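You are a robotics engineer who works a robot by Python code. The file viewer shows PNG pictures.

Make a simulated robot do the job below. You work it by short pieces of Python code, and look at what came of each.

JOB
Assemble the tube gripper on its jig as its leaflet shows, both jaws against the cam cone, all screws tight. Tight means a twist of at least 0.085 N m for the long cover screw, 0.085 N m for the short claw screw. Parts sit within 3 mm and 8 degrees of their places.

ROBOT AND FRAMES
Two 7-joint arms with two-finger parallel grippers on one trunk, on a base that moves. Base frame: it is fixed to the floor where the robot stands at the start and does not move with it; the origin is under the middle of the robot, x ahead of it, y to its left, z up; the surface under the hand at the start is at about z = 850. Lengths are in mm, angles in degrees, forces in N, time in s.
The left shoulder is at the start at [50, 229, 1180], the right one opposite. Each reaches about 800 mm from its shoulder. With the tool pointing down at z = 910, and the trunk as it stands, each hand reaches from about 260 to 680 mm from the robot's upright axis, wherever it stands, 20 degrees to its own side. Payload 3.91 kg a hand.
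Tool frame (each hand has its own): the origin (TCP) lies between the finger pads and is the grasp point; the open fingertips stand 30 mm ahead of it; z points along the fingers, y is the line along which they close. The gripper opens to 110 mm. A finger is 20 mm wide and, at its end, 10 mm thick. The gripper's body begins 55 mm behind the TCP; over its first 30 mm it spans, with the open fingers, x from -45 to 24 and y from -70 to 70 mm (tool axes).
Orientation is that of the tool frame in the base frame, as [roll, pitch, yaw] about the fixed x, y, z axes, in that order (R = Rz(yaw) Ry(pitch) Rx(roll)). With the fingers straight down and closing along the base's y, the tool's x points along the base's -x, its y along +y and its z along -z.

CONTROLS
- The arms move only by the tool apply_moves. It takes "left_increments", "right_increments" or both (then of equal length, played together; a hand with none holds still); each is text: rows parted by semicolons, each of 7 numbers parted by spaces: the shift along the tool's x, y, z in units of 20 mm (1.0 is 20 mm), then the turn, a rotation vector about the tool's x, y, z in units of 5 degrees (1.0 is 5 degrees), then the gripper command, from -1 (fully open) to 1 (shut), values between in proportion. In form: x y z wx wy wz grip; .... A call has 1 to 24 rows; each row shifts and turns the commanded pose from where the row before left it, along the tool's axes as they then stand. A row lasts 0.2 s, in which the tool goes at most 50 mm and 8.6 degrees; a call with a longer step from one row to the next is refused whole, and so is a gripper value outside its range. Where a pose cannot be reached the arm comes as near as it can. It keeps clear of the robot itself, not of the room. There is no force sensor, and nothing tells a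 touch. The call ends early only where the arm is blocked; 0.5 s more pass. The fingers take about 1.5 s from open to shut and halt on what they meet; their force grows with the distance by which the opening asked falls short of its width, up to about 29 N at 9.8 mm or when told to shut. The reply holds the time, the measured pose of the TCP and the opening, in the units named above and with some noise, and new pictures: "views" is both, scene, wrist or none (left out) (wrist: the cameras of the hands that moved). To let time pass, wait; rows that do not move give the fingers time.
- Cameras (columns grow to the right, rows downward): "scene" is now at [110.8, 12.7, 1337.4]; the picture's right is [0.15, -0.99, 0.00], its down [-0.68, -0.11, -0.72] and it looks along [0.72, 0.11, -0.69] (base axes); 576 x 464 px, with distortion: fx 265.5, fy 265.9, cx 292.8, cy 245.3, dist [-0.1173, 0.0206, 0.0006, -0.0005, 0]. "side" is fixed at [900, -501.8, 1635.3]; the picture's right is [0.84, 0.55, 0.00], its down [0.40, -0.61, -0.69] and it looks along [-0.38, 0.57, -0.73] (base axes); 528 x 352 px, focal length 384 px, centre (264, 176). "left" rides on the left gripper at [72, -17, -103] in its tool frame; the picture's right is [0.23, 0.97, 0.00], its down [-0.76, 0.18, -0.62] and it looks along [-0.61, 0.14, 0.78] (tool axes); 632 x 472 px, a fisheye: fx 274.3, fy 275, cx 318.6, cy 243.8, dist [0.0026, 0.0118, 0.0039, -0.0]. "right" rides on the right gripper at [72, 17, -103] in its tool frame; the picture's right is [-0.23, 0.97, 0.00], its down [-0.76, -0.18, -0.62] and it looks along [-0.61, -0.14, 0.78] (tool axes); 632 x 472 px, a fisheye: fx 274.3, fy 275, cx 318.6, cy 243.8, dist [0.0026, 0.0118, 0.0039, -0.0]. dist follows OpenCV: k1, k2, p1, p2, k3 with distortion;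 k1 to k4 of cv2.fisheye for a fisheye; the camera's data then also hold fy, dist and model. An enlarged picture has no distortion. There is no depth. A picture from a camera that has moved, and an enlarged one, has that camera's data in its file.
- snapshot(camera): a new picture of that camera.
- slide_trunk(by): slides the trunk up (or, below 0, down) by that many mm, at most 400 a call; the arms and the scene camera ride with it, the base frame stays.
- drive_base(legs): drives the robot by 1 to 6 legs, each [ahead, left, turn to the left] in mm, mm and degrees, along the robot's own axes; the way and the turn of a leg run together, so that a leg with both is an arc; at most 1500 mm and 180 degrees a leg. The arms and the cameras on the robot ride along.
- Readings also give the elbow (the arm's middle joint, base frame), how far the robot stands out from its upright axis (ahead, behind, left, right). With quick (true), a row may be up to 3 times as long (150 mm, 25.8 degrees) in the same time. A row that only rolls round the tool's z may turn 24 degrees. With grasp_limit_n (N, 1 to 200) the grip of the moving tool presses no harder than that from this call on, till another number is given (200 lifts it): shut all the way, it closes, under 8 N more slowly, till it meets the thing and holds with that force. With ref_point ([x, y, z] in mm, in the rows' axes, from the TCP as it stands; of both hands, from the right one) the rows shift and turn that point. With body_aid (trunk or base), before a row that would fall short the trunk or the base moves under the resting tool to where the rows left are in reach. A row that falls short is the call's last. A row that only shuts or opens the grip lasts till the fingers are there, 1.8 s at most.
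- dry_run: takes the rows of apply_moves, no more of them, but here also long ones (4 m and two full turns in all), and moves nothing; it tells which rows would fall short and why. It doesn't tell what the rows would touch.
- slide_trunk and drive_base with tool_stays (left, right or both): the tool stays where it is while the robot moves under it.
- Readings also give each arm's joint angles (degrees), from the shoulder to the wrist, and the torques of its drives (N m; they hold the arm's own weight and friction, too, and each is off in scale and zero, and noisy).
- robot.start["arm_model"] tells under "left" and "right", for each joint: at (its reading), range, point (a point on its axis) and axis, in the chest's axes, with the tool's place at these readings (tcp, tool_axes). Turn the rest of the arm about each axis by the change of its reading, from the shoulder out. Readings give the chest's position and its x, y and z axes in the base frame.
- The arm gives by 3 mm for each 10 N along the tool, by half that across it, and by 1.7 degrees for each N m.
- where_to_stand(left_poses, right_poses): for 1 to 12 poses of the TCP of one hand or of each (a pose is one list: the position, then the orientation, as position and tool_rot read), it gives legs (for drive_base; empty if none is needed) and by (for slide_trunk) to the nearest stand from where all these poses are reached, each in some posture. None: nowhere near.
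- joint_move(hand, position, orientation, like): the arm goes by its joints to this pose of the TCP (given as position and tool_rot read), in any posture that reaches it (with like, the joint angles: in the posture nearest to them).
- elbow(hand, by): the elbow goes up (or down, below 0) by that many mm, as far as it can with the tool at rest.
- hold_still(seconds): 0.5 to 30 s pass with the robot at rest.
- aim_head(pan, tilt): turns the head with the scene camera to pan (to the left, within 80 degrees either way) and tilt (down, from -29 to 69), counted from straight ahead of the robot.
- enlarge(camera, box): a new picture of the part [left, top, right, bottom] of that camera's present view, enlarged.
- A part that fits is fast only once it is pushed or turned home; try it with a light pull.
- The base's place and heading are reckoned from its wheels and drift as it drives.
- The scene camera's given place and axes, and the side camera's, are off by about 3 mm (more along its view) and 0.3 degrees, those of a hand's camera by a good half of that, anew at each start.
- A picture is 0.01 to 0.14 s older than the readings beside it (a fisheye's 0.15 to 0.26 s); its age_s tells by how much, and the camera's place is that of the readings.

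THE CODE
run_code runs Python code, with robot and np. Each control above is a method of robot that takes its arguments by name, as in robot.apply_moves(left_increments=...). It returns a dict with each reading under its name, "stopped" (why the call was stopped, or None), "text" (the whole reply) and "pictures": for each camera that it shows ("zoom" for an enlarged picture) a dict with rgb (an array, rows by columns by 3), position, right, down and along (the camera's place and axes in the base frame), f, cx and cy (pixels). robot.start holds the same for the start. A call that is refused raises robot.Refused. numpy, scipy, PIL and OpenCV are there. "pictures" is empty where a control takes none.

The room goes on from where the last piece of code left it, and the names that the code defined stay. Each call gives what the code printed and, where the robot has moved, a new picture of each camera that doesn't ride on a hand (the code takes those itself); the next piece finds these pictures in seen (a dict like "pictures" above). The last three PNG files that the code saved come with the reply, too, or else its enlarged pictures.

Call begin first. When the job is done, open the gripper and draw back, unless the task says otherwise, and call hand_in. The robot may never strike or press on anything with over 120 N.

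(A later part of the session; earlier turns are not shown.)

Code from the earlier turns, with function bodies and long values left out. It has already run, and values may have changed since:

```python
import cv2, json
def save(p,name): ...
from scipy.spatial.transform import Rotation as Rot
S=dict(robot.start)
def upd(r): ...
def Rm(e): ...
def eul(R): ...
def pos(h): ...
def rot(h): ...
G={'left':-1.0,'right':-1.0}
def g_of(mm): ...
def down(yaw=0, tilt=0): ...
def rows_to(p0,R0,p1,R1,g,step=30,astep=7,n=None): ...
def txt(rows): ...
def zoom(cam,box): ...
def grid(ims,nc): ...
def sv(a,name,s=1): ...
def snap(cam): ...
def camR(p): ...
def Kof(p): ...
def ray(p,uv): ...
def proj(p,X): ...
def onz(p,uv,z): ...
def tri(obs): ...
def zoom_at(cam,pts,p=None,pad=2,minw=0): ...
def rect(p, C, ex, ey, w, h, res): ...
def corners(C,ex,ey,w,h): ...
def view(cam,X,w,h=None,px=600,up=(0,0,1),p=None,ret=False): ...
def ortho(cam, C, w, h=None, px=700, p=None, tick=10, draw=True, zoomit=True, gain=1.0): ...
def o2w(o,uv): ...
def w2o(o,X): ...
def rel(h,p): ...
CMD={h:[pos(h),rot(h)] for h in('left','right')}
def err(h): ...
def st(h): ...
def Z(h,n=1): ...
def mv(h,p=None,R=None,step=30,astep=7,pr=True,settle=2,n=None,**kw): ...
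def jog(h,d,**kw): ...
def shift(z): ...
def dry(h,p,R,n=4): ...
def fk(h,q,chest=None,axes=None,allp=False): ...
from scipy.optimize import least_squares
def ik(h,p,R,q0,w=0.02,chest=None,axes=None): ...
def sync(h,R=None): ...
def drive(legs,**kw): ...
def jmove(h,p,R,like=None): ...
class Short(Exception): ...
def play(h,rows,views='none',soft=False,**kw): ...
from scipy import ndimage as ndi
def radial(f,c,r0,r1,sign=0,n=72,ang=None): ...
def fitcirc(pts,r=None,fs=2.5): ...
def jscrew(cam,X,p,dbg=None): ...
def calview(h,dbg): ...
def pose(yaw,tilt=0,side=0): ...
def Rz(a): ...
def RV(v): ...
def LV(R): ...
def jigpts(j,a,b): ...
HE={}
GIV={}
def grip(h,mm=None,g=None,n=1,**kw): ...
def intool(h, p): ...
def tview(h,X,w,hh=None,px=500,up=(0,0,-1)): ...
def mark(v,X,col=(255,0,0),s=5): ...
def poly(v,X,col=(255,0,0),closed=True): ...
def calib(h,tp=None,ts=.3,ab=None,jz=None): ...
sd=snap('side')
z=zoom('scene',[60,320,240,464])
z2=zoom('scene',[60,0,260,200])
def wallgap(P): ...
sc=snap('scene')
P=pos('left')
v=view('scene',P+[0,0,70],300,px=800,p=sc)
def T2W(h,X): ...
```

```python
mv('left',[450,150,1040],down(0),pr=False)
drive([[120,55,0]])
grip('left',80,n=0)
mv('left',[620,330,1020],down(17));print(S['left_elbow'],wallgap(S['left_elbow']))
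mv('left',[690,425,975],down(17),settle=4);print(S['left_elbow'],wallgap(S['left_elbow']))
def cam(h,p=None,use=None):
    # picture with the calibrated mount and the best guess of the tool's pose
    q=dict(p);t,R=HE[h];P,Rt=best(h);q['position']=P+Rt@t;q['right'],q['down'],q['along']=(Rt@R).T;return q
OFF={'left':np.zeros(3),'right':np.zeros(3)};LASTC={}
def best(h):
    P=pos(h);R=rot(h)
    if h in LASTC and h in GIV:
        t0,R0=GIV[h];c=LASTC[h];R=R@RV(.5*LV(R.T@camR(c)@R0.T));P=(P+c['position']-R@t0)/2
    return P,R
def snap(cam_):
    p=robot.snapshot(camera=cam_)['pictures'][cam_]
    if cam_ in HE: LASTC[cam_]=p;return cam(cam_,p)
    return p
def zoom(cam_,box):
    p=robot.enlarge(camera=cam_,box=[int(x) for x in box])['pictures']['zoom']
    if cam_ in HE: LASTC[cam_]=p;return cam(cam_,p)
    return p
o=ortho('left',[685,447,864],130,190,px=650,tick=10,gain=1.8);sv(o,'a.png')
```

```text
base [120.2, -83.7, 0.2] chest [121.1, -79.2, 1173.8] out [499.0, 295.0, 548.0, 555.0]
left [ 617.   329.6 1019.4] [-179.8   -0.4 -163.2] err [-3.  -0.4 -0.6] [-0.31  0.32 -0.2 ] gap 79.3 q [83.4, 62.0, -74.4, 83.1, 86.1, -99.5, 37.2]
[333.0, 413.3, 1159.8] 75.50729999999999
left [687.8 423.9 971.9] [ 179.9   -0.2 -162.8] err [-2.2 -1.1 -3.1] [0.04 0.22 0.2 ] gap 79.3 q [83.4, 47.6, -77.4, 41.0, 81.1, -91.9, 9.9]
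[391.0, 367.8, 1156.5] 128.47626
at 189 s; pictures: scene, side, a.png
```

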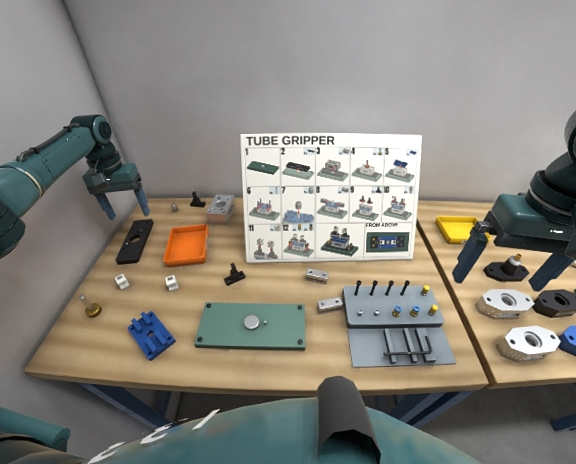

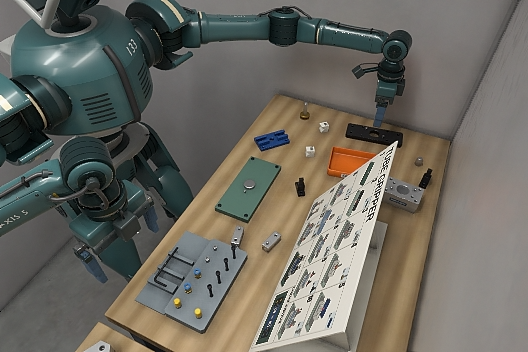

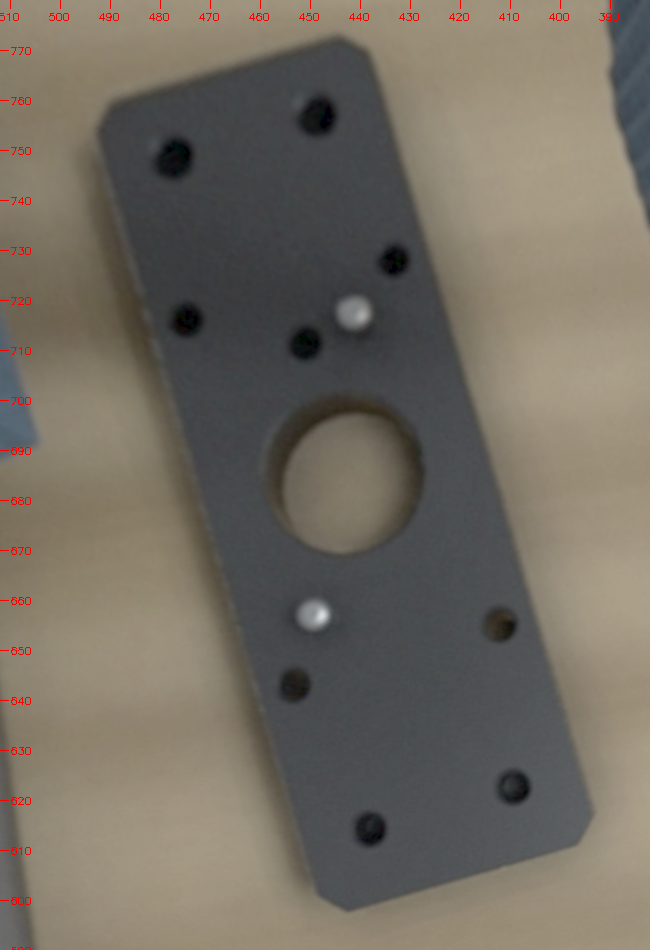

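```python
def circ(c,r,a0=0,a1=360,n=None):
    if n is None:n=max(6,int(28*(a1-a0)/360))
    a=np.radians(a0+(np.arange(n)+.5)*(a1-a0)/n)
    return (np.array(c,float)+r*np.c_[np.cos(a),np.sin(a),0*a],np.c_[-np.sin(a),np.cos(a),0*a])
def seg(a,b,n=12):
    a=np.array(a,float);b=np.array(b,float);t=(np.arange(n)+.5)/n;d=(b-a)/np.linalg.norm(b-a)
    return (a+t[:,None]*(b-a),np.tile(d,(n,1)))
def place(F,p,R):
    if np.isscalar(R):R=Rz(R)
    return [(f[0]@R.T+np.array(p,float),f[1]@R.T)+tuple(f[2:]) for f in F]
def hitbox(o,X,lo,hi):
    d=X-o;d=np.where(abs(d)<1e-9,1e-9,d);t1=(np.array(lo)-o)/d;t2=(np.array(hi)-o)/d
    a=np.minimum(t1,t2).max(1);b=np.maximum(t1,t2).min(1);return (a<b)&(a<.995)&(b>0)
def occluded(h,Xt,m=.7):
    o=HE[h][0];g=S[h+'_finger_gap']/2;oc=hitbox(o,Xt,[-45,-70,-140],[22,70,-54])
    for s in(1,-1):
        for lo,hi in (([-10-m,g-m*.3,-60],[10+m,g+10+m,30+m]),([-10-m,g+1,-60],[10+m,g+15+m,13])):
            l=np.array(lo,float);u=np.array(hi,float)
            if s<0: l[1],u[1]=-u[1],-l[1]
            oc|=hitbox(o,Xt,l,u)
    return oc
class Shot:
    # all zooms of one resting hand; frame 'w' (base) or 't' (tool)
    def __init__(s,h,frame='w'):
        s.h=h;s.frame=frame;s.p=snap(h);s.P,s.R=best(h);s.zs=[];s.gap=S[h+'_finger_gap']
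        if frame=='t': s.P=np.zeros(3);s.R=np.eye(3)
        s.p=s.fix(s.p)
    def fix(s,p):
        q=dict(p);t,R=HE[s.h];q['position']=s.P+s.R@t;q['right'],q['down'],q['along']=(s.R@R).T;return q
    def get(s,X,minw=70,pad=8):
        X=np.array(X).reshape(-1,3);u=proj(s.p,X).reshape(-1,2);need=max(np.ptp(u,axis=0).max()+2*pad,minw)
        for z,w in s.zs:
            v=proj(z,X).reshape(-1,2);m=z['f']/274*pad*.6
            if w<=need*1.45 and v.min()>m and v.max()<z['rgb'].shape[0]-m: return z
        a=u.min(0);b=u.max(0);c=(a+b)/2;w=min(need,470)
        x0=np.clip(c[0]-w/2,0,632-w);y0=np.clip(c[1]-w/2,0,472-w)
        z=s.fix(robot.enlarge(camera=s.h,box=[int(x0),int(y0),int(x0+w),int(y0+w)])['pictures']['zoom'])
        z['fl']=cv2.GaussianBlur((255*(z['rgb']/255.)**.6).astype(np.float32),(0,0),1.2);s.zs.append((z,w));return z
    def vis(s,X):
        u=proj(s.p,X).reshape(-1,2);g=S[s.h+'_finger_gap'];S[s.h+'_finger_gap']=s.gap
        oc=occluded(s.h,(X-s.P)@s.R);S[s.h+'_finger_gap']=g
        return ~oc&(u[:,1]>3)&(np.hypot(u[:,0]-318.6,u[:,1]-243.8)<305)
    def view(s,X,w,hh=None,px=600,up=None,gain=1.):
        if hh is None:hh=w
        if up is None: up=s.R@np.array([-.5,0,-1.])
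        d=np.array(X,float)-s.p['position'];D=np.linalg.norm(d);d/=D
        ex=np.cross(d,up);ex/=np.linalg.norm(ex);ey=np.cross(d,ex)
        z=s.get(corners(X,ex,ey,w,hh),pad=1,minw=30);im=rect(z,X,ex,ey,w,hh,w/px)
        if gain!=1: im=(255*(im/255.)**(1/gain)).astype(np.uint8)
        return dict(rgb=im,position=z['position'],right=ex,down=ey,along=d,f=D/(w/px),cx=(im.shape[1]-1)/2,cy=(im.shape[0]-1)/2)
    def ortho(s,C,w,hh=None,px=600,tick=10,gain=1.):
        if hh is None:hh=w
        z=s.get(corners(C,[0,-1,0],[-1,0,0],w,hh),pad=1,minw=30);return ortho(s.h,C,w,hh,px,p=z,tick=tick,zoomit=False,gain=gain)
def fit(shots,model,x0,sig,rngs=(2.,1.,.5,.35),pr=True):
    # model(x) -> list of features (points, tangents[, sign]); sign +1: brighter on the right of the tangent (outside of a ccw circle seen from above)
    if not isinstance(shots,list): shots=[shots]
    x=np.array(x0,float);x0=x.copy();sig=np.array(sig,float);free=sig>0;Zs={}
    def M(x,k): return model(x) if model.__code__.co_argcount==1 else model(x,shots[k])
    for rg in rngs:
        obs=[]
        for k,s in enumerate(shots):
            for i,f in enumerate(M(x,k)):
                ok=s.vis(f[0])
                if ok.sum()<2: continue
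                if (k,i) not in Zs: Zs[k,i]=s.get(f[0][ok])
                z=Zs[k,i];u=proj(z,f[0]).reshape(-1,2);t=proj(z,f[0]+.05*f[1]).reshape(-1,2)-u;t/=np.linalg.norm(t,axis=1)[:,None];nn=np.c_[-t[:,1],t[:,0]]
                sc_=z['f']/((f[0]-z['position'])@z['along']).mean()
                ds=np.linspace(-rg-.2,rg+.2,61)*sc_;v=0
                for a in(-.25,0,.25):
                    xs=u[:,None,:]+ds[None,:,None]*nn[:,None,:]+a*sc_*t[:,None,:]
                    v=v+np.stack([ndi.map_coordinates(z['fl'][...,c],[xs[...,1],xs[...,0]],order=1,mode='nearest') for c in range(3)],-1)/3
                g=np.gradient(v,axis=1)/(ds[1]-ds[0])*sc_
                g=np.linalg.norm(g,axis=2)/1.73 if len(f)<3 or f[2]==0 else g.mean(2)*f[2]
                g=g*np.exp(-.5*(ds/sc_/(rg*1.3))**2);j=g.argmax(1);gm=g.max(1)
                ok&=(j>1)&(j<59)&(gm>8)&(u.min(1)>2)&(u.max(1)<z['rgb'].shape[0]-3)
                obs.append((k,i,z,ok,u+ds[j][:,None]*nn,nn,sc_,np.clip(gm/40,.3,1)))
        def res(y,raw=False):
            xx=x.copy();xx[free]=y;Fs=[M(xx,k) for k in range(len(shots))]
            r=[(((proj(z,Fs[k][i][0]).reshape(-1,2)-q)*nn).sum(1)/sc_*(1 if raw else w))[ok] for k,i,z,ok,q,nn,sc_,w in obs]
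            if raw: return r
            return np.concatenate(r+[(y-x0[free])/sig[free]*.1])
        so=least_squares(res,x[free],loss='cauchy',f_scale=max(.1,rg*.25));x[free]=so.x
    r=res(so.x,True)
    if pr: print('fit',x.round(2),'per feature',[(o[1],len(a),round(float(np.median(abs(a))),2)) for o,a in zip(obs,r) if len(a)])
    return x
def overlay(v,F,col=(255,0,0)):
    for f in F:
        u=np.array([w2o(v,X) for X in f[0]]) if 'res' in v else proj(v,f[0]).reshape(-1,2)
        for a in u: cv2.circle(v['rgb'],(int(round(a[0]*16)),int(round(a[1]*16))),14,col,-1,cv2.LINE_AA,4)
    return v
s1=Shot('left')
v=s1.view([685,443,862],100,100,px=900,gain=1.8);sv(v,'a.png')
```

```text
at 189 s; pictures: a.png
```

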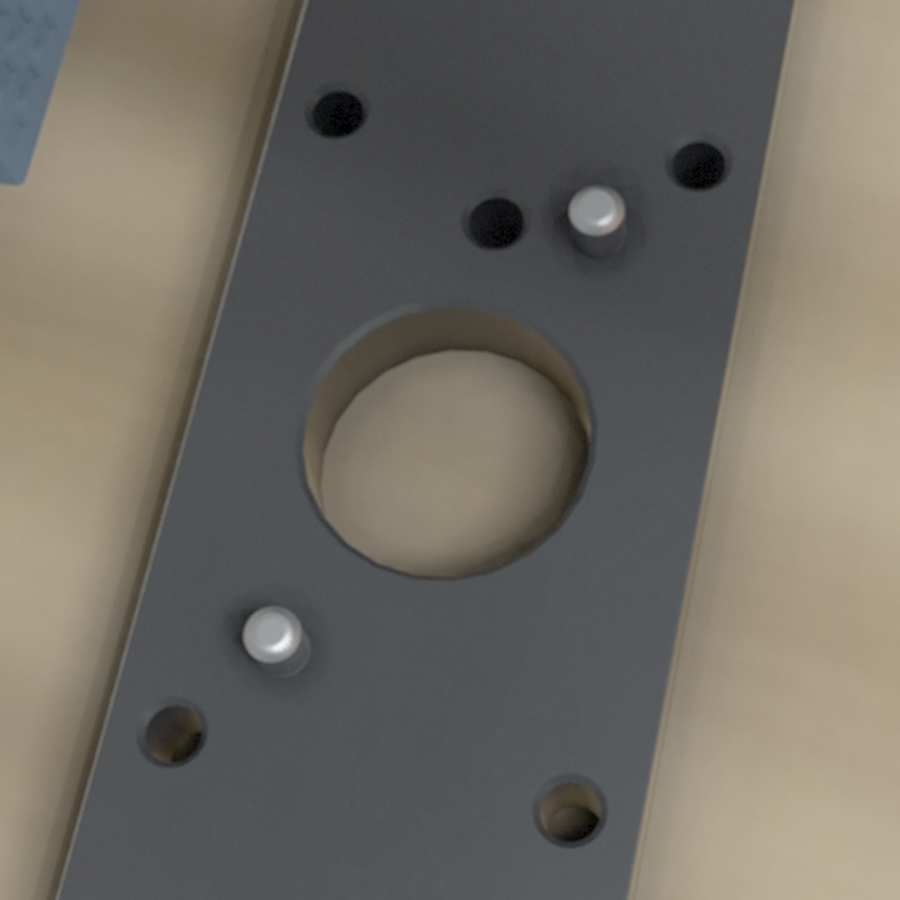

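```python
NL={'left':1,'right':1}
def sync(h,R=None):
    CMD[h]=[pos(h),rot(h) if R is None else R];NL[h]=1
def learn(h):
    e,a=err(h)
    if np.linalg.norm(e)<5:
        NL[h]+=1;k=max(1/NL[h],.1);CMD[h]=[CMD[h][0]+k*e,RV(k*a)@CMD[h][1]]
def mv(h,p=None,R=None,step=30,astep=7,pr=True,settle=3,n=None,free=True,**kw):
    if R is None: R=CMD[h][1]
    if p is None: p=CMD[h][0]
    r=play(h,rows_to(CMD[h][0],CMD[h][1],np.array(p,float),R,G[h],step,astep,n)+Z(h,settle),**kw)
    if pr: st(h)
    if free and settle>=3: learn(h)
    return r
def best(h):
    P=pos(h);R=rot(h)
    if h in LASTC and h in GIV:
        t0,R0=GIV[h];c=LASTC[h];P2=c['position']-R@t0
        if np.linalg.norm(P2-P)<5: R=R@RV(.5*LV(R.T@camR(c)@R0.T));P=(P+P2)/2
    if NL[h]>3 and np.linalg.norm(CMD[h][0]-P)<2.2: P=.6*P+.4*CMD[h][0]
    return P,R
def pl_feats(a=37.5,b=21.5,r=16,rs=2.9,d=27.5,w=29,t=12,L=84):
    F=[circ([0,0,-.7],r,n=48)]+[circ([i*a,j*b,-.7],rs) +(1,) for i in(1,-1) for j in(1,-1)]+[circ([d,0,-.7],rs)+(1,)]
    return F
CMD['left'][0]+=[-2,-.8,-1.5];NL['left']=3
def plm(x): return place(pl_feats(*x[4:9])+[circ([0,0,-x[9]],x[6],-30,60)],x[:3],x[3])
x=fit(s1,plm,[685.3,443,864,16.3,37.5,21.5,16,2.9,27.5,12],[5,5,0,5,2,2,2,1,2,5]);xp=x
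mv('left',[665,437,935],down(16.3),settle=4);s2=Shot('left');fit(s2,plm,xp,[5,5,0,5,2,2,2,1,2,5])
mv('left',[695,440,925],down(16.3),settle=4);s3=Shot('left');fit(s3,plm,xp,[5,5,0,5,2,2,2,1,2,5])
xp=fit([s1,s2,s3],plm,xp,[5,5,10,5,2,2,2,1,2,5])
v=s3.view([685,443,862],100,100,px=700,gain=1.8);sv(overlay(v,plm(xp)),'a.png')
```

```text
fit [685.61 443.72 864.    16.35  38.02  21.53  15.92   3.08  27.06  13.09] per feature [(0, 48, 0.02), (1, 28, 0.02), (2, 28, 0.04), (3, 24, 0.02), (4, 25, 0.03), (5, 28, 0.09), (6, 7, 0.02)]
left [666.5 438.4 934.2] [ 179.9   -0.2 -163.8] err [ 1.5  1.4 -0.8] [ 0.04  0.22 -0.1 ] gap 79.3 q [77.7, 52.9, -76.4, 47.5, 81.9, -88.0, 10.1]
fit [686.47 443.78 864.    16.33  37.97  21.48  15.9    3.08  26.99  13.11] per feature [(0, 48, 0.01), (1, 28, 0.03), (2, 28, 0.03), (3, 26, 0.03), (4, 24, 0.03), (5, 28, 0.09), (6, 7, 0.04)]
left [694.6 440.4 925. ] [ 179.8   -0.2 -163.8] err [-0.4  0.4  0. ] [ 0.14  0.25 -0.1 ] gap 79.3 q [79.7, 41.5, -76.3, 26.7, 80.3, -86.3, 0.8]
fit [685.33 444.42 864.    16.34  37.96  21.49  15.88   3.07  26.98  13.12] per feature [(0, 46, 0.02), (1, 28, 0.02), (2, 28, 0.02), (3, 26, 0.03), (4, 21, 0.03), (5, 28, 0.1), (6, 7, 0.04)]
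fit [684.43 442.73 867.87  16.35  37.28  21.09  15.61   3.08  26.55  12.77] per feature [(0, 47, 0.06), (1, 28, 0.06), (2, 28, 0.07), (3, 25, 0.09), (4, 26, 0.15), (5, 28, 0.06), (6, 7, 0.03), (0, 48, 0.08), (1, 28, 0.07), (2, 28, 0.06), (3, 28, 0.18), (4, 27, 0.19), (5, 28, 0.02), (6, 7, 0.04), (0, 41, 0.17), (1, 25, 0.19), (2, 24, 0.17), (3, 28, 0.2), (4, 25, 0.17), (5, 19, 0.17), (6, 7, 0.21)]
at 192 s; pictures: scene, side, a.png
```

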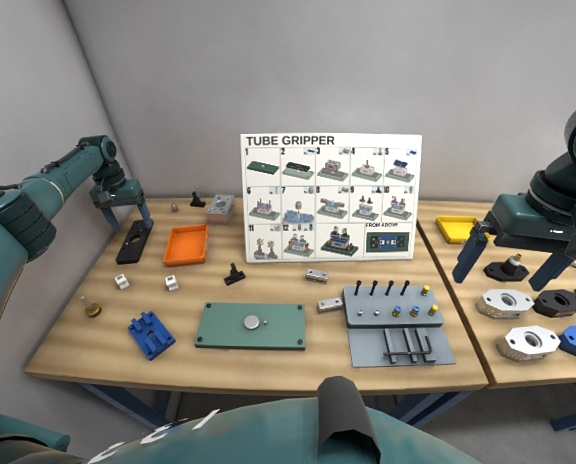

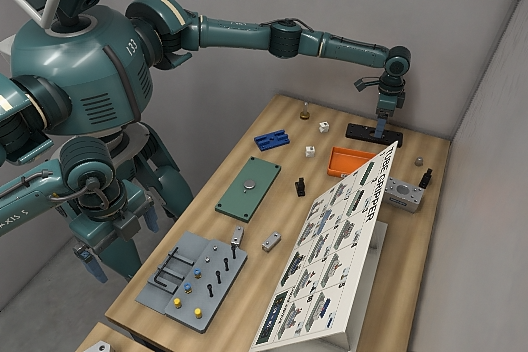

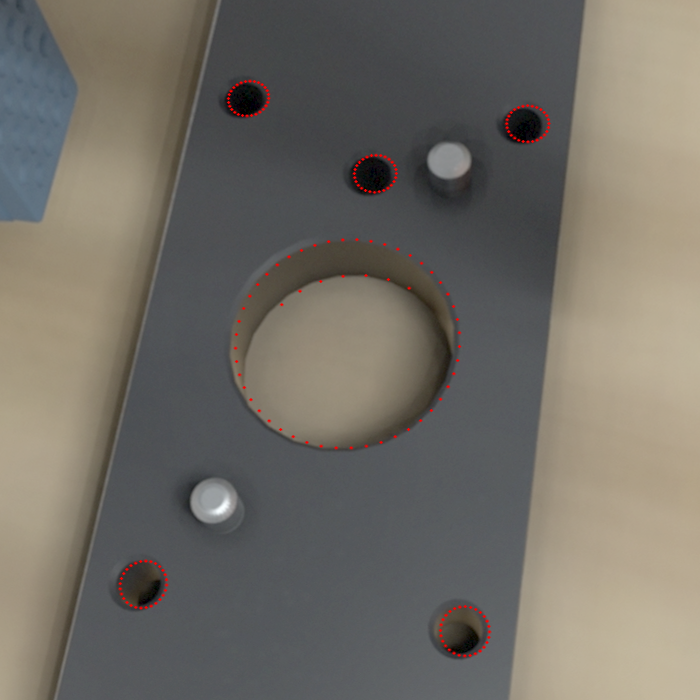

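```python
mv('left',[685.8,444,905],down(16.34),step=10)
mv('left',[685.8,444,883],step=8)
print(grip('left',g=1,n=3));st('left');print(S['left_joint torques'])
jog('left',[0,0,15],step=5,free=False);print(S['left_joint torques'])
jog('left',[-20,-25,70],step=15);print(S['left_joint torques'])
sv(snap('left'),'a.png')
```

```text
left [686.9 443.5 904.9] [ 179.9   -0.2 -163.7] err [ 1.1 -0.5 -0.1] [ 0.04  0.22 -0.04] gap 79.3 q [76.7, 43.7, -75.6, 30.3, 80.6, -84.5, 2.0]
left [687.2 445.  882.5] [ 179.7   -0.2 -163.8] err [ 1.4  1.  -0.5] [ 0.23  0.24 -0.13] gap 79.3 q [74.8, 41.4, -75.0, 25.7, 80.5, -82.0, -0.3]
57.9
left [687.2 444.9 882.6] [ 179.8   -0.2 -163.8] err [ 1.2   0.76 -0.33] [ 0.1   0.18 -0.11] gap 57.9 q [74.8, 41.4, -74.9, 25.7, 80.6, -82.0, -0.3]
[14.17, 2.32, 2.57, 0.97, 0.08, 0.06, -0.01]
left [687.2 444.5 896.6] [ 179.8   -0.2 -163.8] err [ 1.2   0.36 -1.33] [ 0.1   0.18 -0.11] gap 57.9 q [75.9, 42.9, -74.7, 28.7, 80.0, -83.8, 1.1]
[16.24, 2.49, 3.54, 1.36, 0.13, 0.16, -0.13]
left [667.4 419.5 967.9] [ 179.9   -0.1 -163.6] err [ 1.4   0.36 -0.03] [0.03 0.05 0.09] gap 57.9 q [82.4, 53.9, -77.7, 52.6, 82.7, -92.3, 14.3]
[14.29, 1.28, 5.7, 0.96, 0.05, 0.14, -0.04]
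at 200 s; pictures: scene, side, a.png
```

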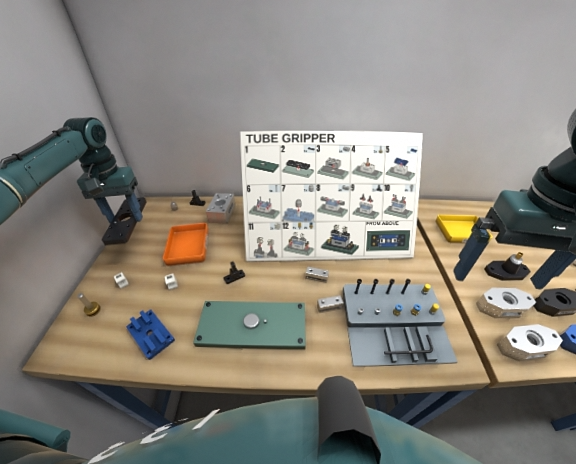

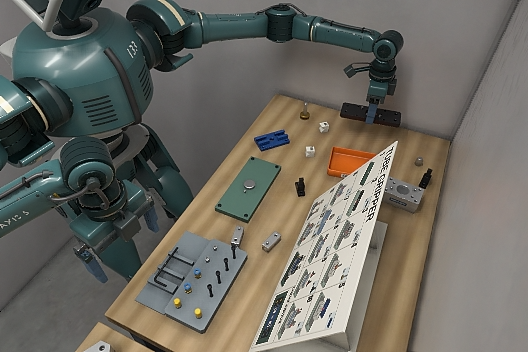

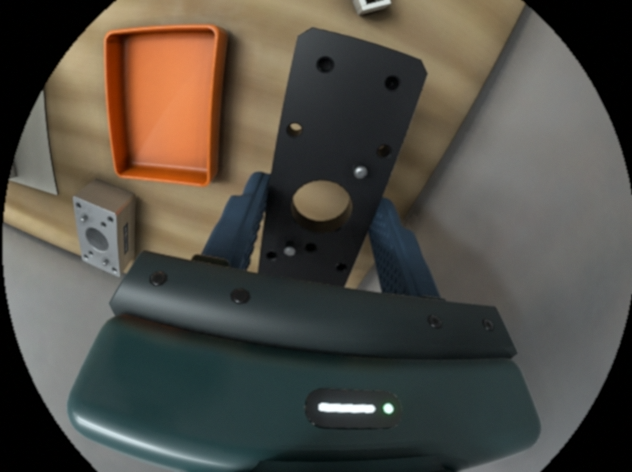

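```python
FL=np.diag([-1.,1,-1])   # part axes in the tool frame at down(yaw = the part's yaw)
def P6(x,base=np.eye(3)): return RV([x[4],x[5],0])@Rz(x[3])@base
def inhand(h,F,x0,sig=(3,3,3,3,3,3),pr=True,shot=None,rngs=(2.,1.,.5,.35)):
    # x: place in the tool frame, then the part's yaw, roll, pitch against the hand's own upright frame
    s=shot or Shot(h,'t');m=lambda x:place(F,x[:3],FL@P6(x));x=fit(s,m,x0,sig,rngs,pr=pr);return x,s,m
PLF=pl_feats(38,21.5,15.9,3.08,27)+[circ([-70,j*15,-.7],3.08)+(1,) for j in(1,-1)]
xh,s,m=inhand('left',PLF[:-2],[1,0,18.7,0,0,0])
v=s.view([10,0,19],110,px=600,gain=1.8);overlay(v,m(xh));sv(v,'a.png')
JY=8.08
mv('left',[620,290,970],down(5));print(S['left_elbow'],wallgap(S['left_elbow']))
dry('left',[488,54,905],down(JY-90))
```

```text
fit [ 0.86 -0.02 18.01  0.08 -0.08 -0.1 ] per feature [(0, 48, 0.02), (1, 28, 0.03), (2, 28, 0.03), (3, 25, 0.02), (4, 10, 0.08), (5, 28, 0.09)]
left [619.5 288.8 970.1] [-179.7    0.2 -175.1] err [-0.5 -1.2  0.1] [-0.28 -0.23 -0.1 ] gap 57.9 q [78.9, 59.5, -77.7, 87.2, 84.5, -92.1, 31.8]
[342.4, 409.1, 1148.9] 80.949528
every row is in reach
at 201 s; pictures: scene, side, a.png
```

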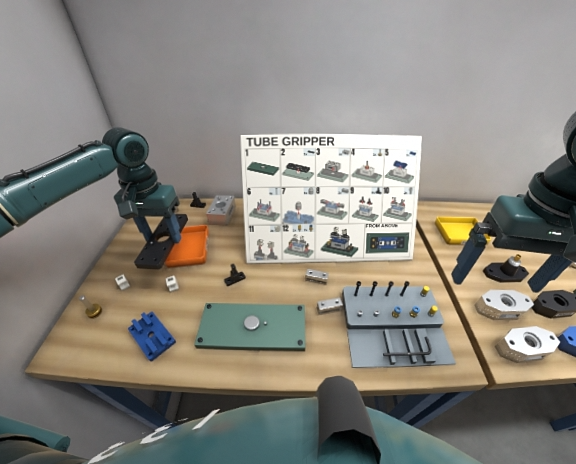

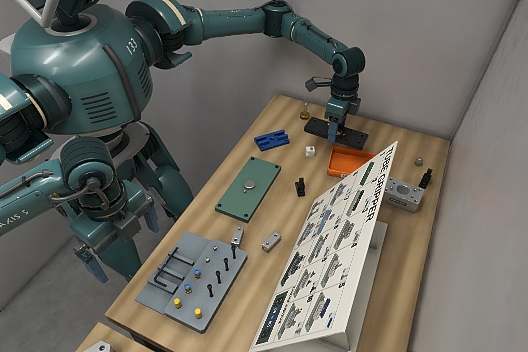

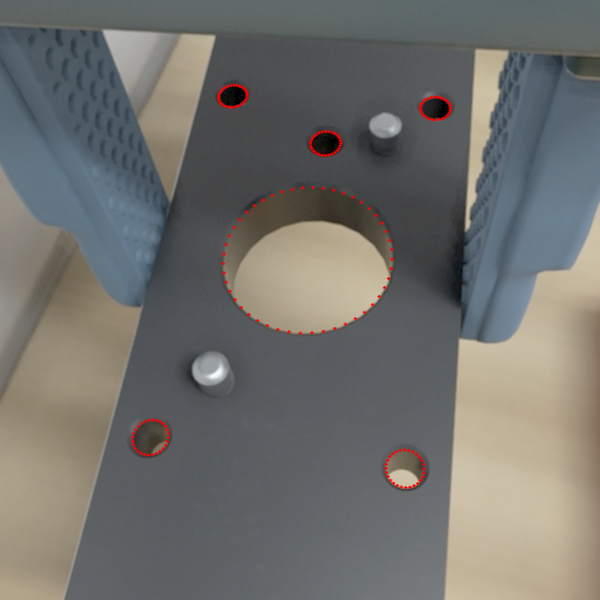

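```python
mv('left',[570,130,970],down(-40));print(S['left_elbow'],wallgap(S['left_elbow']))
mv('left',[570,40,965],down(JY-90),settle=4);print(S['left_elbow'],wallgap(S['left_elbow']))
s1=Shot('left');sv(s1.p,'b.png')
o=s1.ortho([488,60,866],230,130,px=1150);sv(o,'a.png')
```

```text
left [570.  129.9 970.9] [-179.9    0.   140.3] err [-0.  -0.1  0.9] [-0.08  0.06  0.3 ] gap 57.9 q [79.0, 48.2, -79.4, 105.8, 83.7, -94.2, 16.8]
[388.4, 367.3, 1140.0] 128.61604799999998
left [570.3  40.6 966.5] [179.9   0.1  98.2] err [0.3 0.6 1.5] [-0.08 -0.11  0.12] gap 57.9 q [80.1, 34.2, -82.2, 102.2, 82.5, -93.7, -14.7]
[434.7, 309.6, 1139.3] 192.064554
at 206 s; pictures: scene, side, b.png, a.png
```

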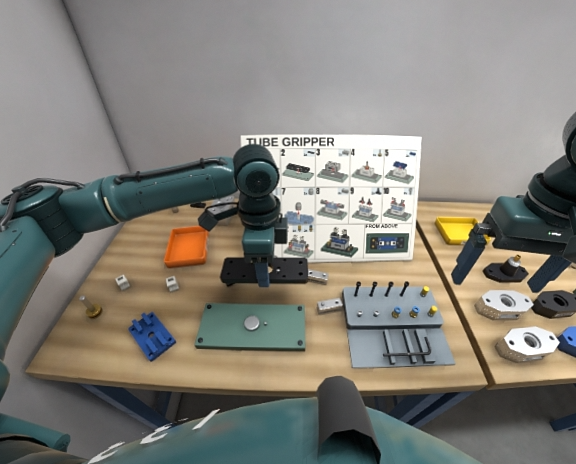

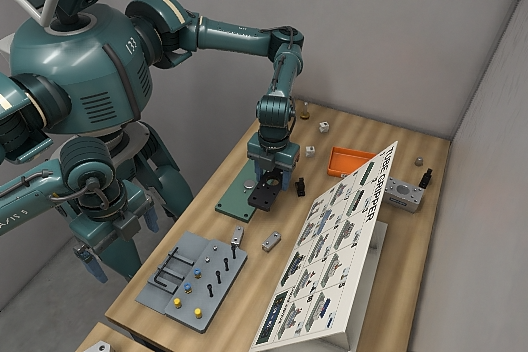

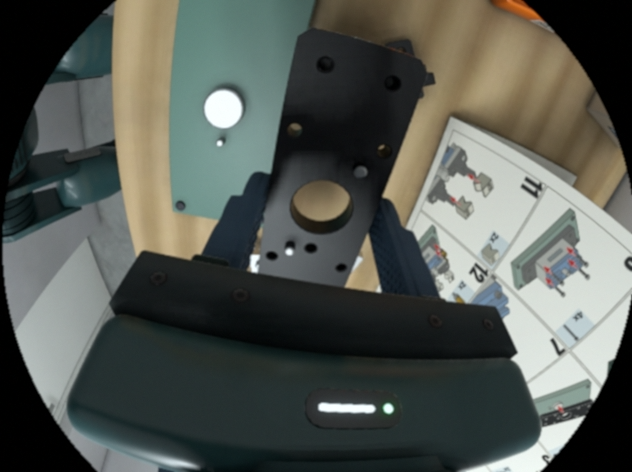

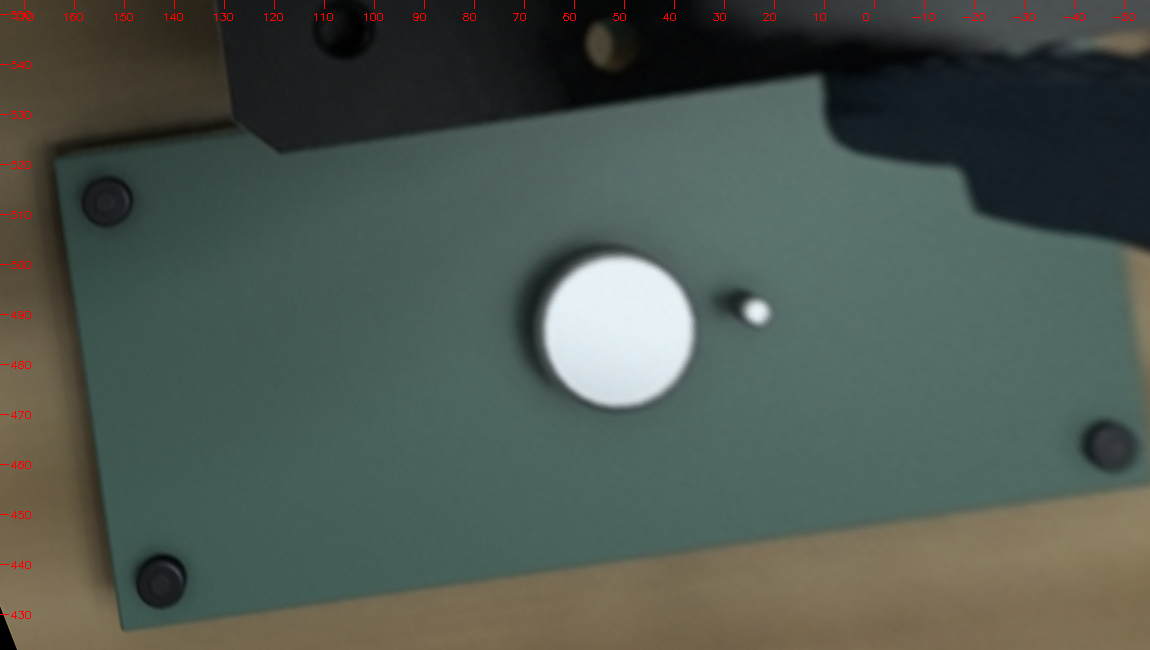

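```python
JIG=np.array([488.3,53.6,866.,8.08])
def locjig(s,sz=.5,pr=True,upd_=True):
    global JIG
    P=jigpts(JIG+[0,0,2,0],38,95);ob=[]
    for k,X in enumerate(P):
        if s.vis(X+np.array([[6,0,0],[-6,0,0],[0,6,0],[0,-6,0.]])).all():
            v=jscrew(s.h,X,s.p)
            if v is not None: ob.append((k,v))
    if len(ob)<2: print('jig: too few',len(ob));return None
    Rc=camR(s.p)
    def f(x):
        P=jigpts(x+[0,0,2,0],38,95);r=[]
        for k,v in ob:
            c=Rc.T@(P[k]-s.p['position']);r.append((c-v*np.linalg.norm(c))/.1)
        return np.r_[np.concatenate(r),(x[2]-866)/sz]
    so=least_squares(f,JIG)
    if pr: print('jig',so.x,[k for k,v in ob],'res',round(abs(so.fun[:-1]).max()*.1,2))
    if upd_: JIG=so.x.copy();JIG[2]=866
    return so.x
locjig(s1,5)
def bm(x): return place([circ([0,0,x[4]],x[5],n=40)+(-1,),circ([0,-27,x[6]],x[7])+(-1,),seg([-48,-80,0],[-48,90,0]),seg([-40,105,0],[40,105,0])],x[:3],x[3])
xb=fit(s1,bm,[*JIG,7,15,7,2.7],[0,0,0,0,5,2,5,1])
v=s1.view([490,40,870],70,px=600);sv(overlay(v,bm(xb)),'a.png')
```

```text
jig: too few 1
fit [488.3   53.6  866.     8.08   7.16  14.04   7.39   1.92] per feature [(0, 38, 0.26), (1, 28, 0.13), (2, 11, 0.0)]
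at 206 s; pictures: a.png
```

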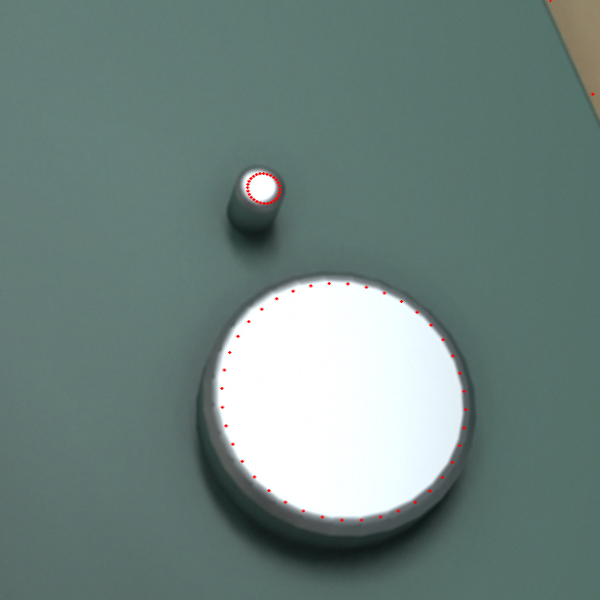

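```python
def bm(x): return place([circ([0,0,x[4]],x[5],n=40)+(-1,),circ([0,-27,x[6]],x[7])+(-1,),seg([-48,-80,-.3],[-48,60,-.3],20)],x[:3],x[3])
xb=fit(s1,bm,[*JIG,8,14.2,8,1.9],[2,2,0,.3,1,1,2,.5])
JIG=xb[:4].copy()
def hold(xh):  # part's pose in the tool frame
    return np.array(xh[:3]),FL@P6(xh)
def tcp_for(H,P,R):
    if np.isscalar(R): R=Rz(R)
    Rt=R@H[1].T;return np.array(P,float)-Rt@H[0],Rt
H=hold(xh)
mv('left',*tcp_for(H,[JIG[0],JIG[1],866+14+22],JIG[3]-90),step=15,settle=4)
s=Shot('left');sv(s.p,'b.png')
v=s.view([JIG[0],JIG[1],880],120,px=700,gain=1.5);sv(overlay(v,bm(xb)),'a.png')
```

```text
fit [488.78  53.26 866.     8.33   7.48  14.09   7.68   1.92] per feature [(0, 40, 0.03), (1, 28, 0.03), (2, 20, 0.02)]
left [491.4  52.  921.4] [179.9   0.1  98.3] err [ 2.5  -0.37  1.39] [-0.19 -0.04  0.04] gap 57.9 q [75.0, 41.8, -86.4, 119.9, 77.0, -89.9, -4.0]
at 208 s; pictures: scene, side, b.png, a.png
```

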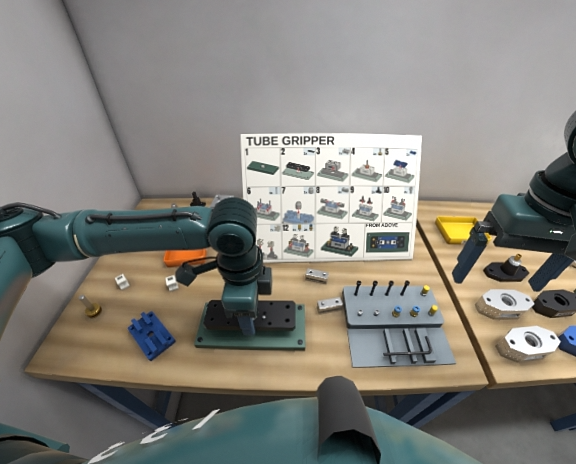

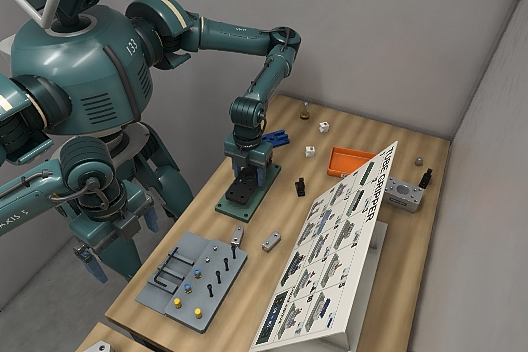

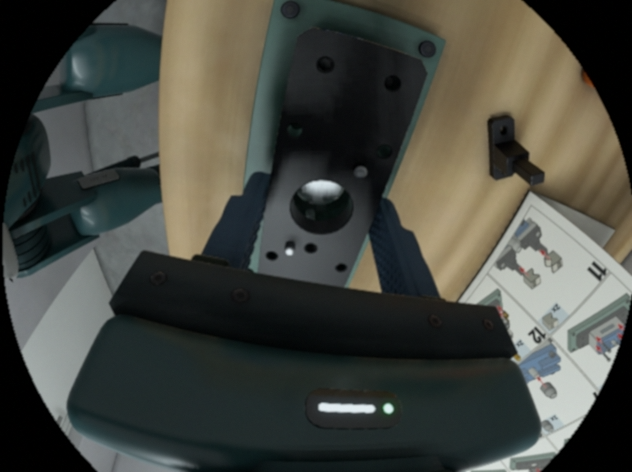

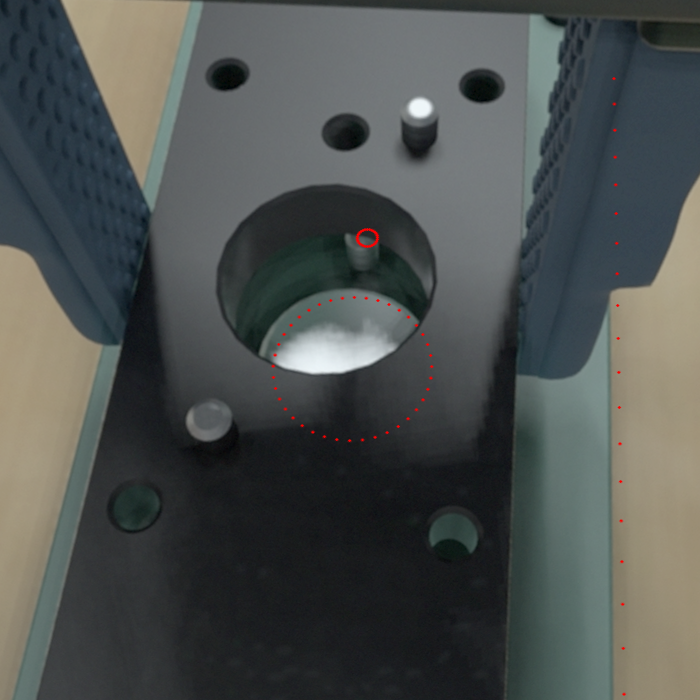

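```python
def jm(x): return place([seg([-48,15,-.4],[-48,100,-.4],20),seg([48,25,-.4],[48,100,-.4],20),seg([-45,105,-.4],[45,105,-.4],20)],x[:3],x[3])
xj=fit(s,jm,JIG,[4,4,3,1],rngs=(3,1.5,.7,.35))
locjig(s,3,upd_=False)
def part_w(s,H): return s.P+s.R@H[0],s.R@H[1]
print(s.P,part_w(s,H)[0],LV(part_w(s,H)[1]),CMD['left'][0])
v=s.view([JIG[0],JIG[1]+60,866],130,px=500,gain=1.5);sv(overlay(v,jm(xj)),'a.png')
```

```text
fit [488.59  54.44 858.79   8.09] per feature [(0, 19, 0.0), (1, 17, 0.02), (2, 12, 0.0)]
jig: too few 1
[491.48  51.8  921.  ] [491.38  52.62 902.99] [ -0.12  -0.19 -81.62] [489.15  52.33 920.15]
at 208 s; pictures: a.png
```

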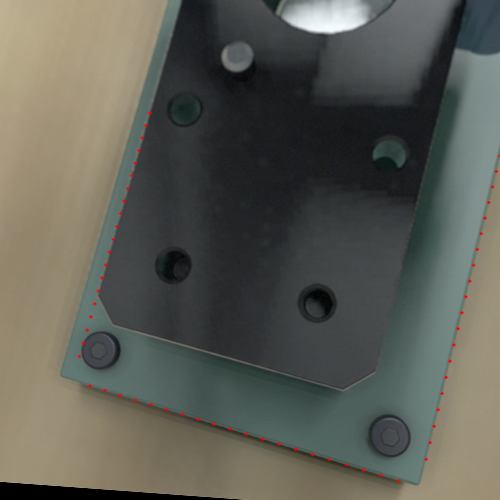

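```python
import inspect
def fit(shots,model,x0,sig,rngs=(2.,1.,.5,.35),pr=True):
    if not isinstance(shots,list): shots=[shots]
    x=np.array(x0,float);x0=x.copy();sig=np.array(sig,float);free=sig>0;Zs={}
    def M(x,k): return model(x) if model.__code__.co_argcount==1 else model(x,shots[k])
    for rg in rngs:
        obs=[]
        for k,s in enumerate(shots):
            for i,f in enumerate(M(x,k)):
                ok=s.vis(f[0])
                if getattr(s,'mask',None) is not None: ok&=~s.mask(f[0])
                if ok.sum()<2: continue
                if (k,i) not in Zs: Zs[k,i]=s.get(f[0][ok])
                z=Zs[k,i];u=proj(z,f[0]).reshape(-1,2);t=proj(z,f[0]+.05*f[1]).reshape(-1,2)-u;t/=np.linalg.norm(t,axis=1)[:,None];nn=np.c_[-t[:,1],t[:,0]]
                sc_=z['f']/((f[0]-z['position'])@z['along']).mean()
                ds=np.linspace(-rg-.2,rg+.2,61)*sc_;v=0
                for a in(-.25,0,.25):
                    xs=u[:,None,:]+ds[None,:,None]*nn[:,None,:]+a*sc_*t[:,None,:]
                    v=v+np.stack([ndi.map_coordinates(z['fl'][...,c],[xs[...,1],xs[...,0]],order=1,mode='nearest') for c in range(3)],-1)/3
                if rg>=1.5: v=ndi.gaussian_filter1d(v,.15/((rg+.2)/30),axis=1,mode='nearest')
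                g=np.gradient(v,axis=1)/(ds[1]-ds[0])*sc_
                if len(f)<3: g=np.linalg.norm(g,axis=2)/1.73
                elif np.isscalar(f[2]): g=g.mean(2)*f[2]
                else: g=g@np.array(f[2],float)
                g=g*np.exp(-.5*(ds/sc_/(rg*1.3))**2);j=g.argmax(1);gm=g.max(1)
                ok&=(j>1)&(j<59)&(gm>8)&(u.min(1)>2)&(u.max(1)<z['rgb'].shape[0]-3)
                obs.append((k,i,z,ok,u+ds[j][:,None]*nn,nn,sc_,np.clip(gm/40,.3,1)))
        def res(y,raw=False):
            xx=x.copy();xx[free]=y;Fs=[M(xx,k) for k in range(len(shots))]
            r=[(((proj(z,Fs[k][i][0]).reshape(-1,2)-q)*nn).sum(1)/sc_*(1 if raw else w))[ok] for k,i,z,ok,q,nn,sc_,w in obs]
            if raw: return r
            return np.concatenate(r+[(y-x0[free])/sig[free]*.1])
        so=least_squares(res,x[free],loss='cauchy',f_scale=max(.1,rg*.25));x[free]=so.x
    r=res(so.x,True)
    fit.q=[(o[1],len(a),round(float(np.median(abs(a))),2)) for o,a in zip(obs,r) if len(a)]
    fit.good=sum(int((abs(a)<.15).sum()) for a in r);fit.tot=sum(len(o[3]) for o in obs)
    if pr: print('fit',x.round(2),'good %d/%d'%(fit.good,fit.tot),' '.join('%d:%d/%.2f'%a for a in fit.q))
    return x
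RG=((1,-1,0),)
def jm(x): return place([seg([-48,100,-.4],[-48,25,-.4],20)+RG,seg([48,25,-.4],[48,100,-.4],20)+RG,seg([45,105,-.4],[-45,105,-.4],20)+RG],x[:3],x[3])
xj=fit(s,jm,JIG,[4,4,3,1],rngs=(4,2,1,.5))
v=s.view([JIG[0],JIG[1]+60,866],130,px=500,gain=1.5);sv(overlay(v,jm(xj)),'a.png')
```

```text
fit [490.22  53.11 865.59   8.13] good 52/60 0:19/0.00 1:20/0.02 2:13/0.04
at 208 s; pictures: a.png
```

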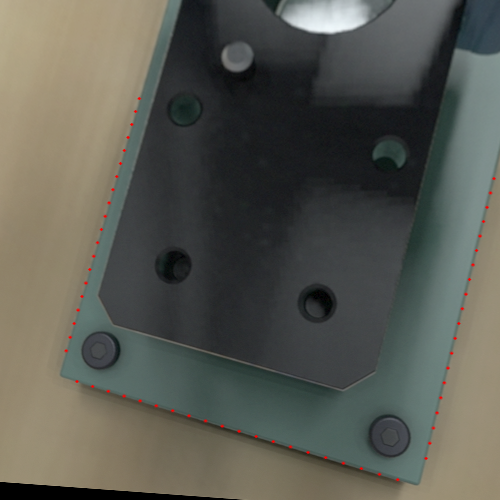

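```python
def jac(h):
    q=np.array(S[h+'_joint angles'],float);p,R=fk(h,q);J=np.zeros((6,7))
    for i in range(7):
        d=q.copy();d[i]+=.01;p2,R2=fk(h,d);J[:3,i]=(p2-p)/1000/np.radians(.01);J[3:,i]=Rot.from_matrix(R2@R.T).as_rotvec()/np.radians(.01)
    return J
TS=np.array([.6,.6,.4,.3,.08,.08,.05])
def tq(h): return np.array(S[h+'_joint torques'],float)
def force(h,t0,t=None):
    # force of the room on the hand
    J=jac(h);d=(tq(h) if t is None else t)-t0
    A=np.r_[J.T/TS[:,None],np.diag([0,0,0,1/.3,1/.3,1/.3])]
    return -np.linalg.lstsq(A,np.r_[d/TS,np.zeros(6)],rcond=None)[0]
def wrap(a,m=360): return (a+m/2)%m-m/2
def servo(h,H,meas,dz,tol=.35,n=6,atol=.3,sym=360,doyaw=True):
    # meas(shot) -> (target point, target yaw); brings the held part's origin dz above it
    for i in range(n):
        s=Shot(h);T,yaw=meas(s);P,R=part_w(s,H)
        e=np.array(T)+[0,0,dz]-P;a=wrap(yaw-np.degrees(np.arctan2(R[1,0],R[0,0])),sym) if doyaw else 0.
        print('  servo',e,round(a,2),'tilt',np.degrees(R[:2,2]))
        servo.e=e;servo.s=s
        if (np.linalg.norm(e[:2])<tol and abs(e[2])<1.2 and abs(a)<atol) or i==n-1: return e
        if abs(e[2])<.5: e[2]=0
        R0=CMD[h][1];R1=Rz(a)@R0;p1=CMD[h][0]+e+R0@H[0]-R1@H[0]
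        mv(h,p1,R1,step=10,pr=False,free=False)
def descend(h,dist,step=1.5,fmax=12,d=(0,0,-1),pr=True,settle=1):
    d=np.array(d,float);t0=tq(h);p0=pos(h);c0=CMD[h][0].copy();n=int(np.ceil(dist/step-1e-6));log=[]
    for i in range(n):
        mv(h,c0+d*dist*(i+1)/n,pr=False,settle=settle,free=False)
        F=force(h,t0);log.append('%.1f:%.0f,%.0f,%.0f'%(dist*(i+1)/n,*F[:3]))
        if -F[:3]@d>fmax or np.linalg.norm(F[:3])>fmax*2.2: log.append('CONTACT');break
    if pr: print(' '.join(log));print('  cmd',CMD[h][0],'err',err(h)[0])
    return dist*(i+1)/n,F
def mj(s):
    x=fit(s,jm,JIG,[4,4,3,1],rngs=(3,1.5,.7,.35));return x[:3]+[0,0,14],x[3]-90
JIG=np.array([489.5,53.3,866,8.1])
servo('left',H,mj,12)
```

```text
fit [490.21  53.13 865.55   8.13] good 52/60 0:19/0.00 1:20/0.02 2:13/0.02
  servo [ -1.17   0.51 -11.44] -0.26 tilt [-0.06  0.2 ]
fit [488.67  53.93 865.02   8.07] good 50/60 0:19/0.00 1:20/0.00 2:11/0.02
  servo [ 0.37  0.97 -0.15] -0.26 tilt [-0.05  0.18]
fit [488.42  53.78 864.84   8.1 ] good 51/60 0:19/0.00 1:20/0.01 2:12/0.03
  servo [ 0.37 -0.09 -0.21] 0.24 tilt [-0.01  0.21]
fit [488.81  53.79 865.06   8.09] good 51/60 0:19/0.00 1:20/0.02 2:12/0.02
  servo [-0.78 -0.35 -0.02] 0.21 tilt [-0.05  0.18]
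fit [488.17  53.8  865.59   8.13] good 51/60 0:19/0.00 1:20/0.02 2:12/0.03
  servo [ 0.13 -0.12 -0.01] -0.25 tilt [0.1  0.23]
at 212 s; pictures: scene, side, 482_zoom.png, 483_zoom.png, 484_zoom.png
```

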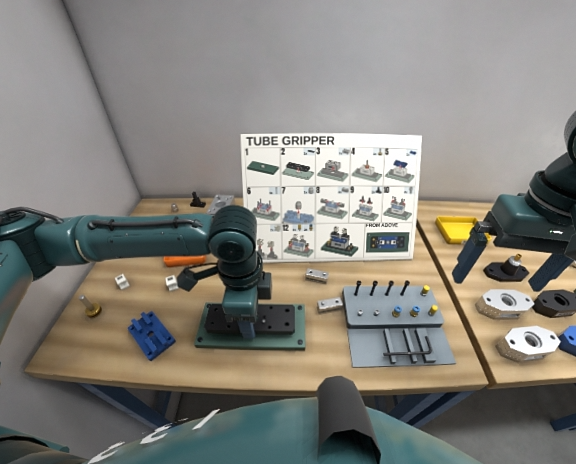

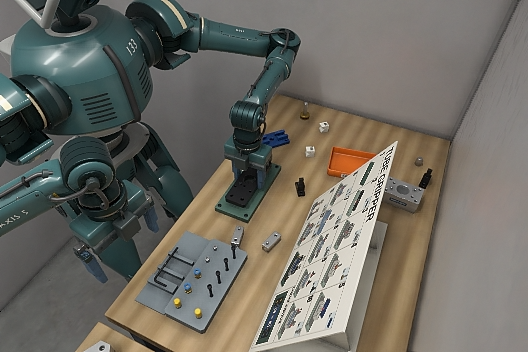

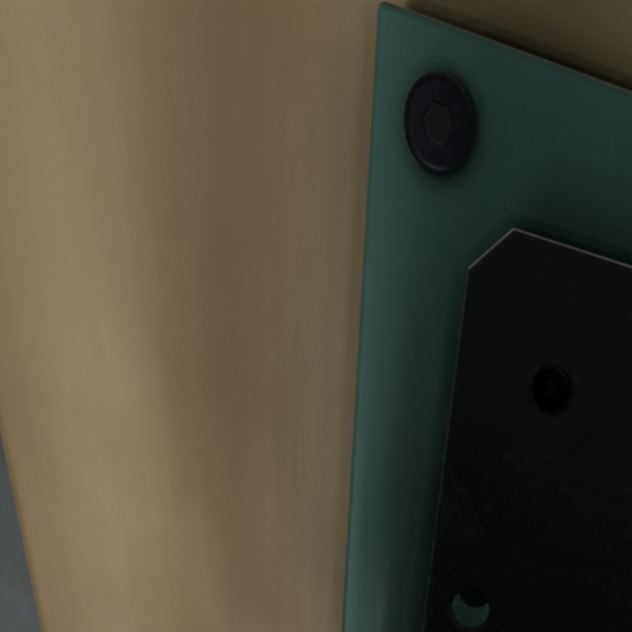

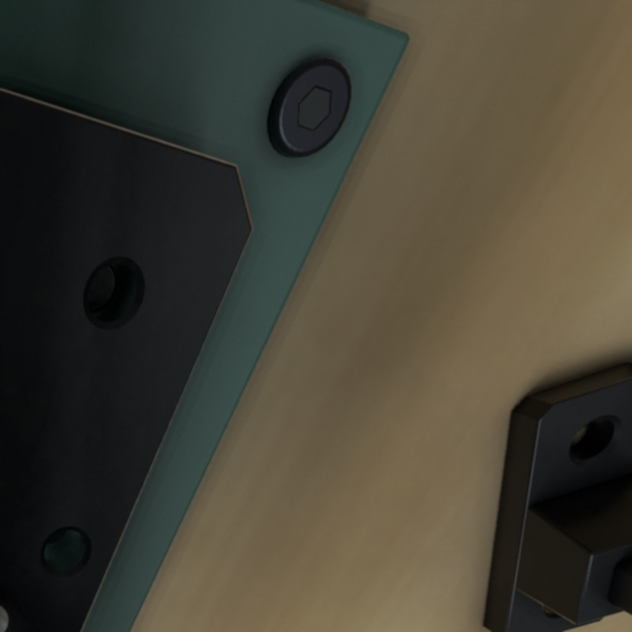

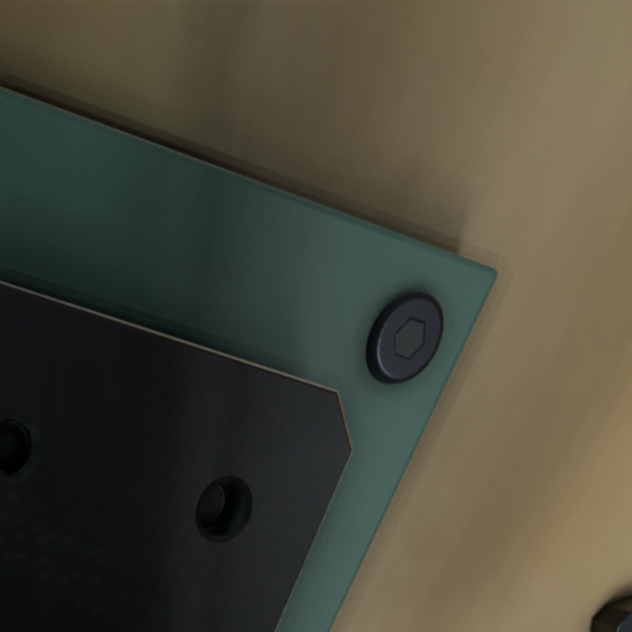

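```python
descend('left',15,step=1.5,fmax=12)
s=Shot('left');T,yaw=mj(s);xh2,_,_=inhand('left',PLF[:-2],xh);print(part_w(s,hold(xh2))[0]-T)
sv(s.view([JIG[0],JIG[1],880],120,px=500,gain=1.5),'a.png')
```

```text
1.5:1,1,1 3.0:1,1,1 4.5:1,2,2 6.0:1,2,2 7.5:2,1,1 9.0:1,1,1 10.5:0,1,2 12.0:3,3,1 13.5:5,2,3 15.0:4,4,7
  cmd [487.95  53.38 893.71] err [ 0.65 -0.08  4.69]
fit [488.37  53.75 865.44   8.04] good 48/60 0:18/0.00 1:20/0.00 2:10/0.02
fit [ 2.5  -0.69 13.63  0.3   0.51  1.19] good 69/188 0:48/0.11 1:20/0.20 2:19/0.13 3:19/0.19 4:16/0.14 5:23/0.22
[-1.18  1.27  5.07]
at 218 s; pictures: scene, side, a.png
```

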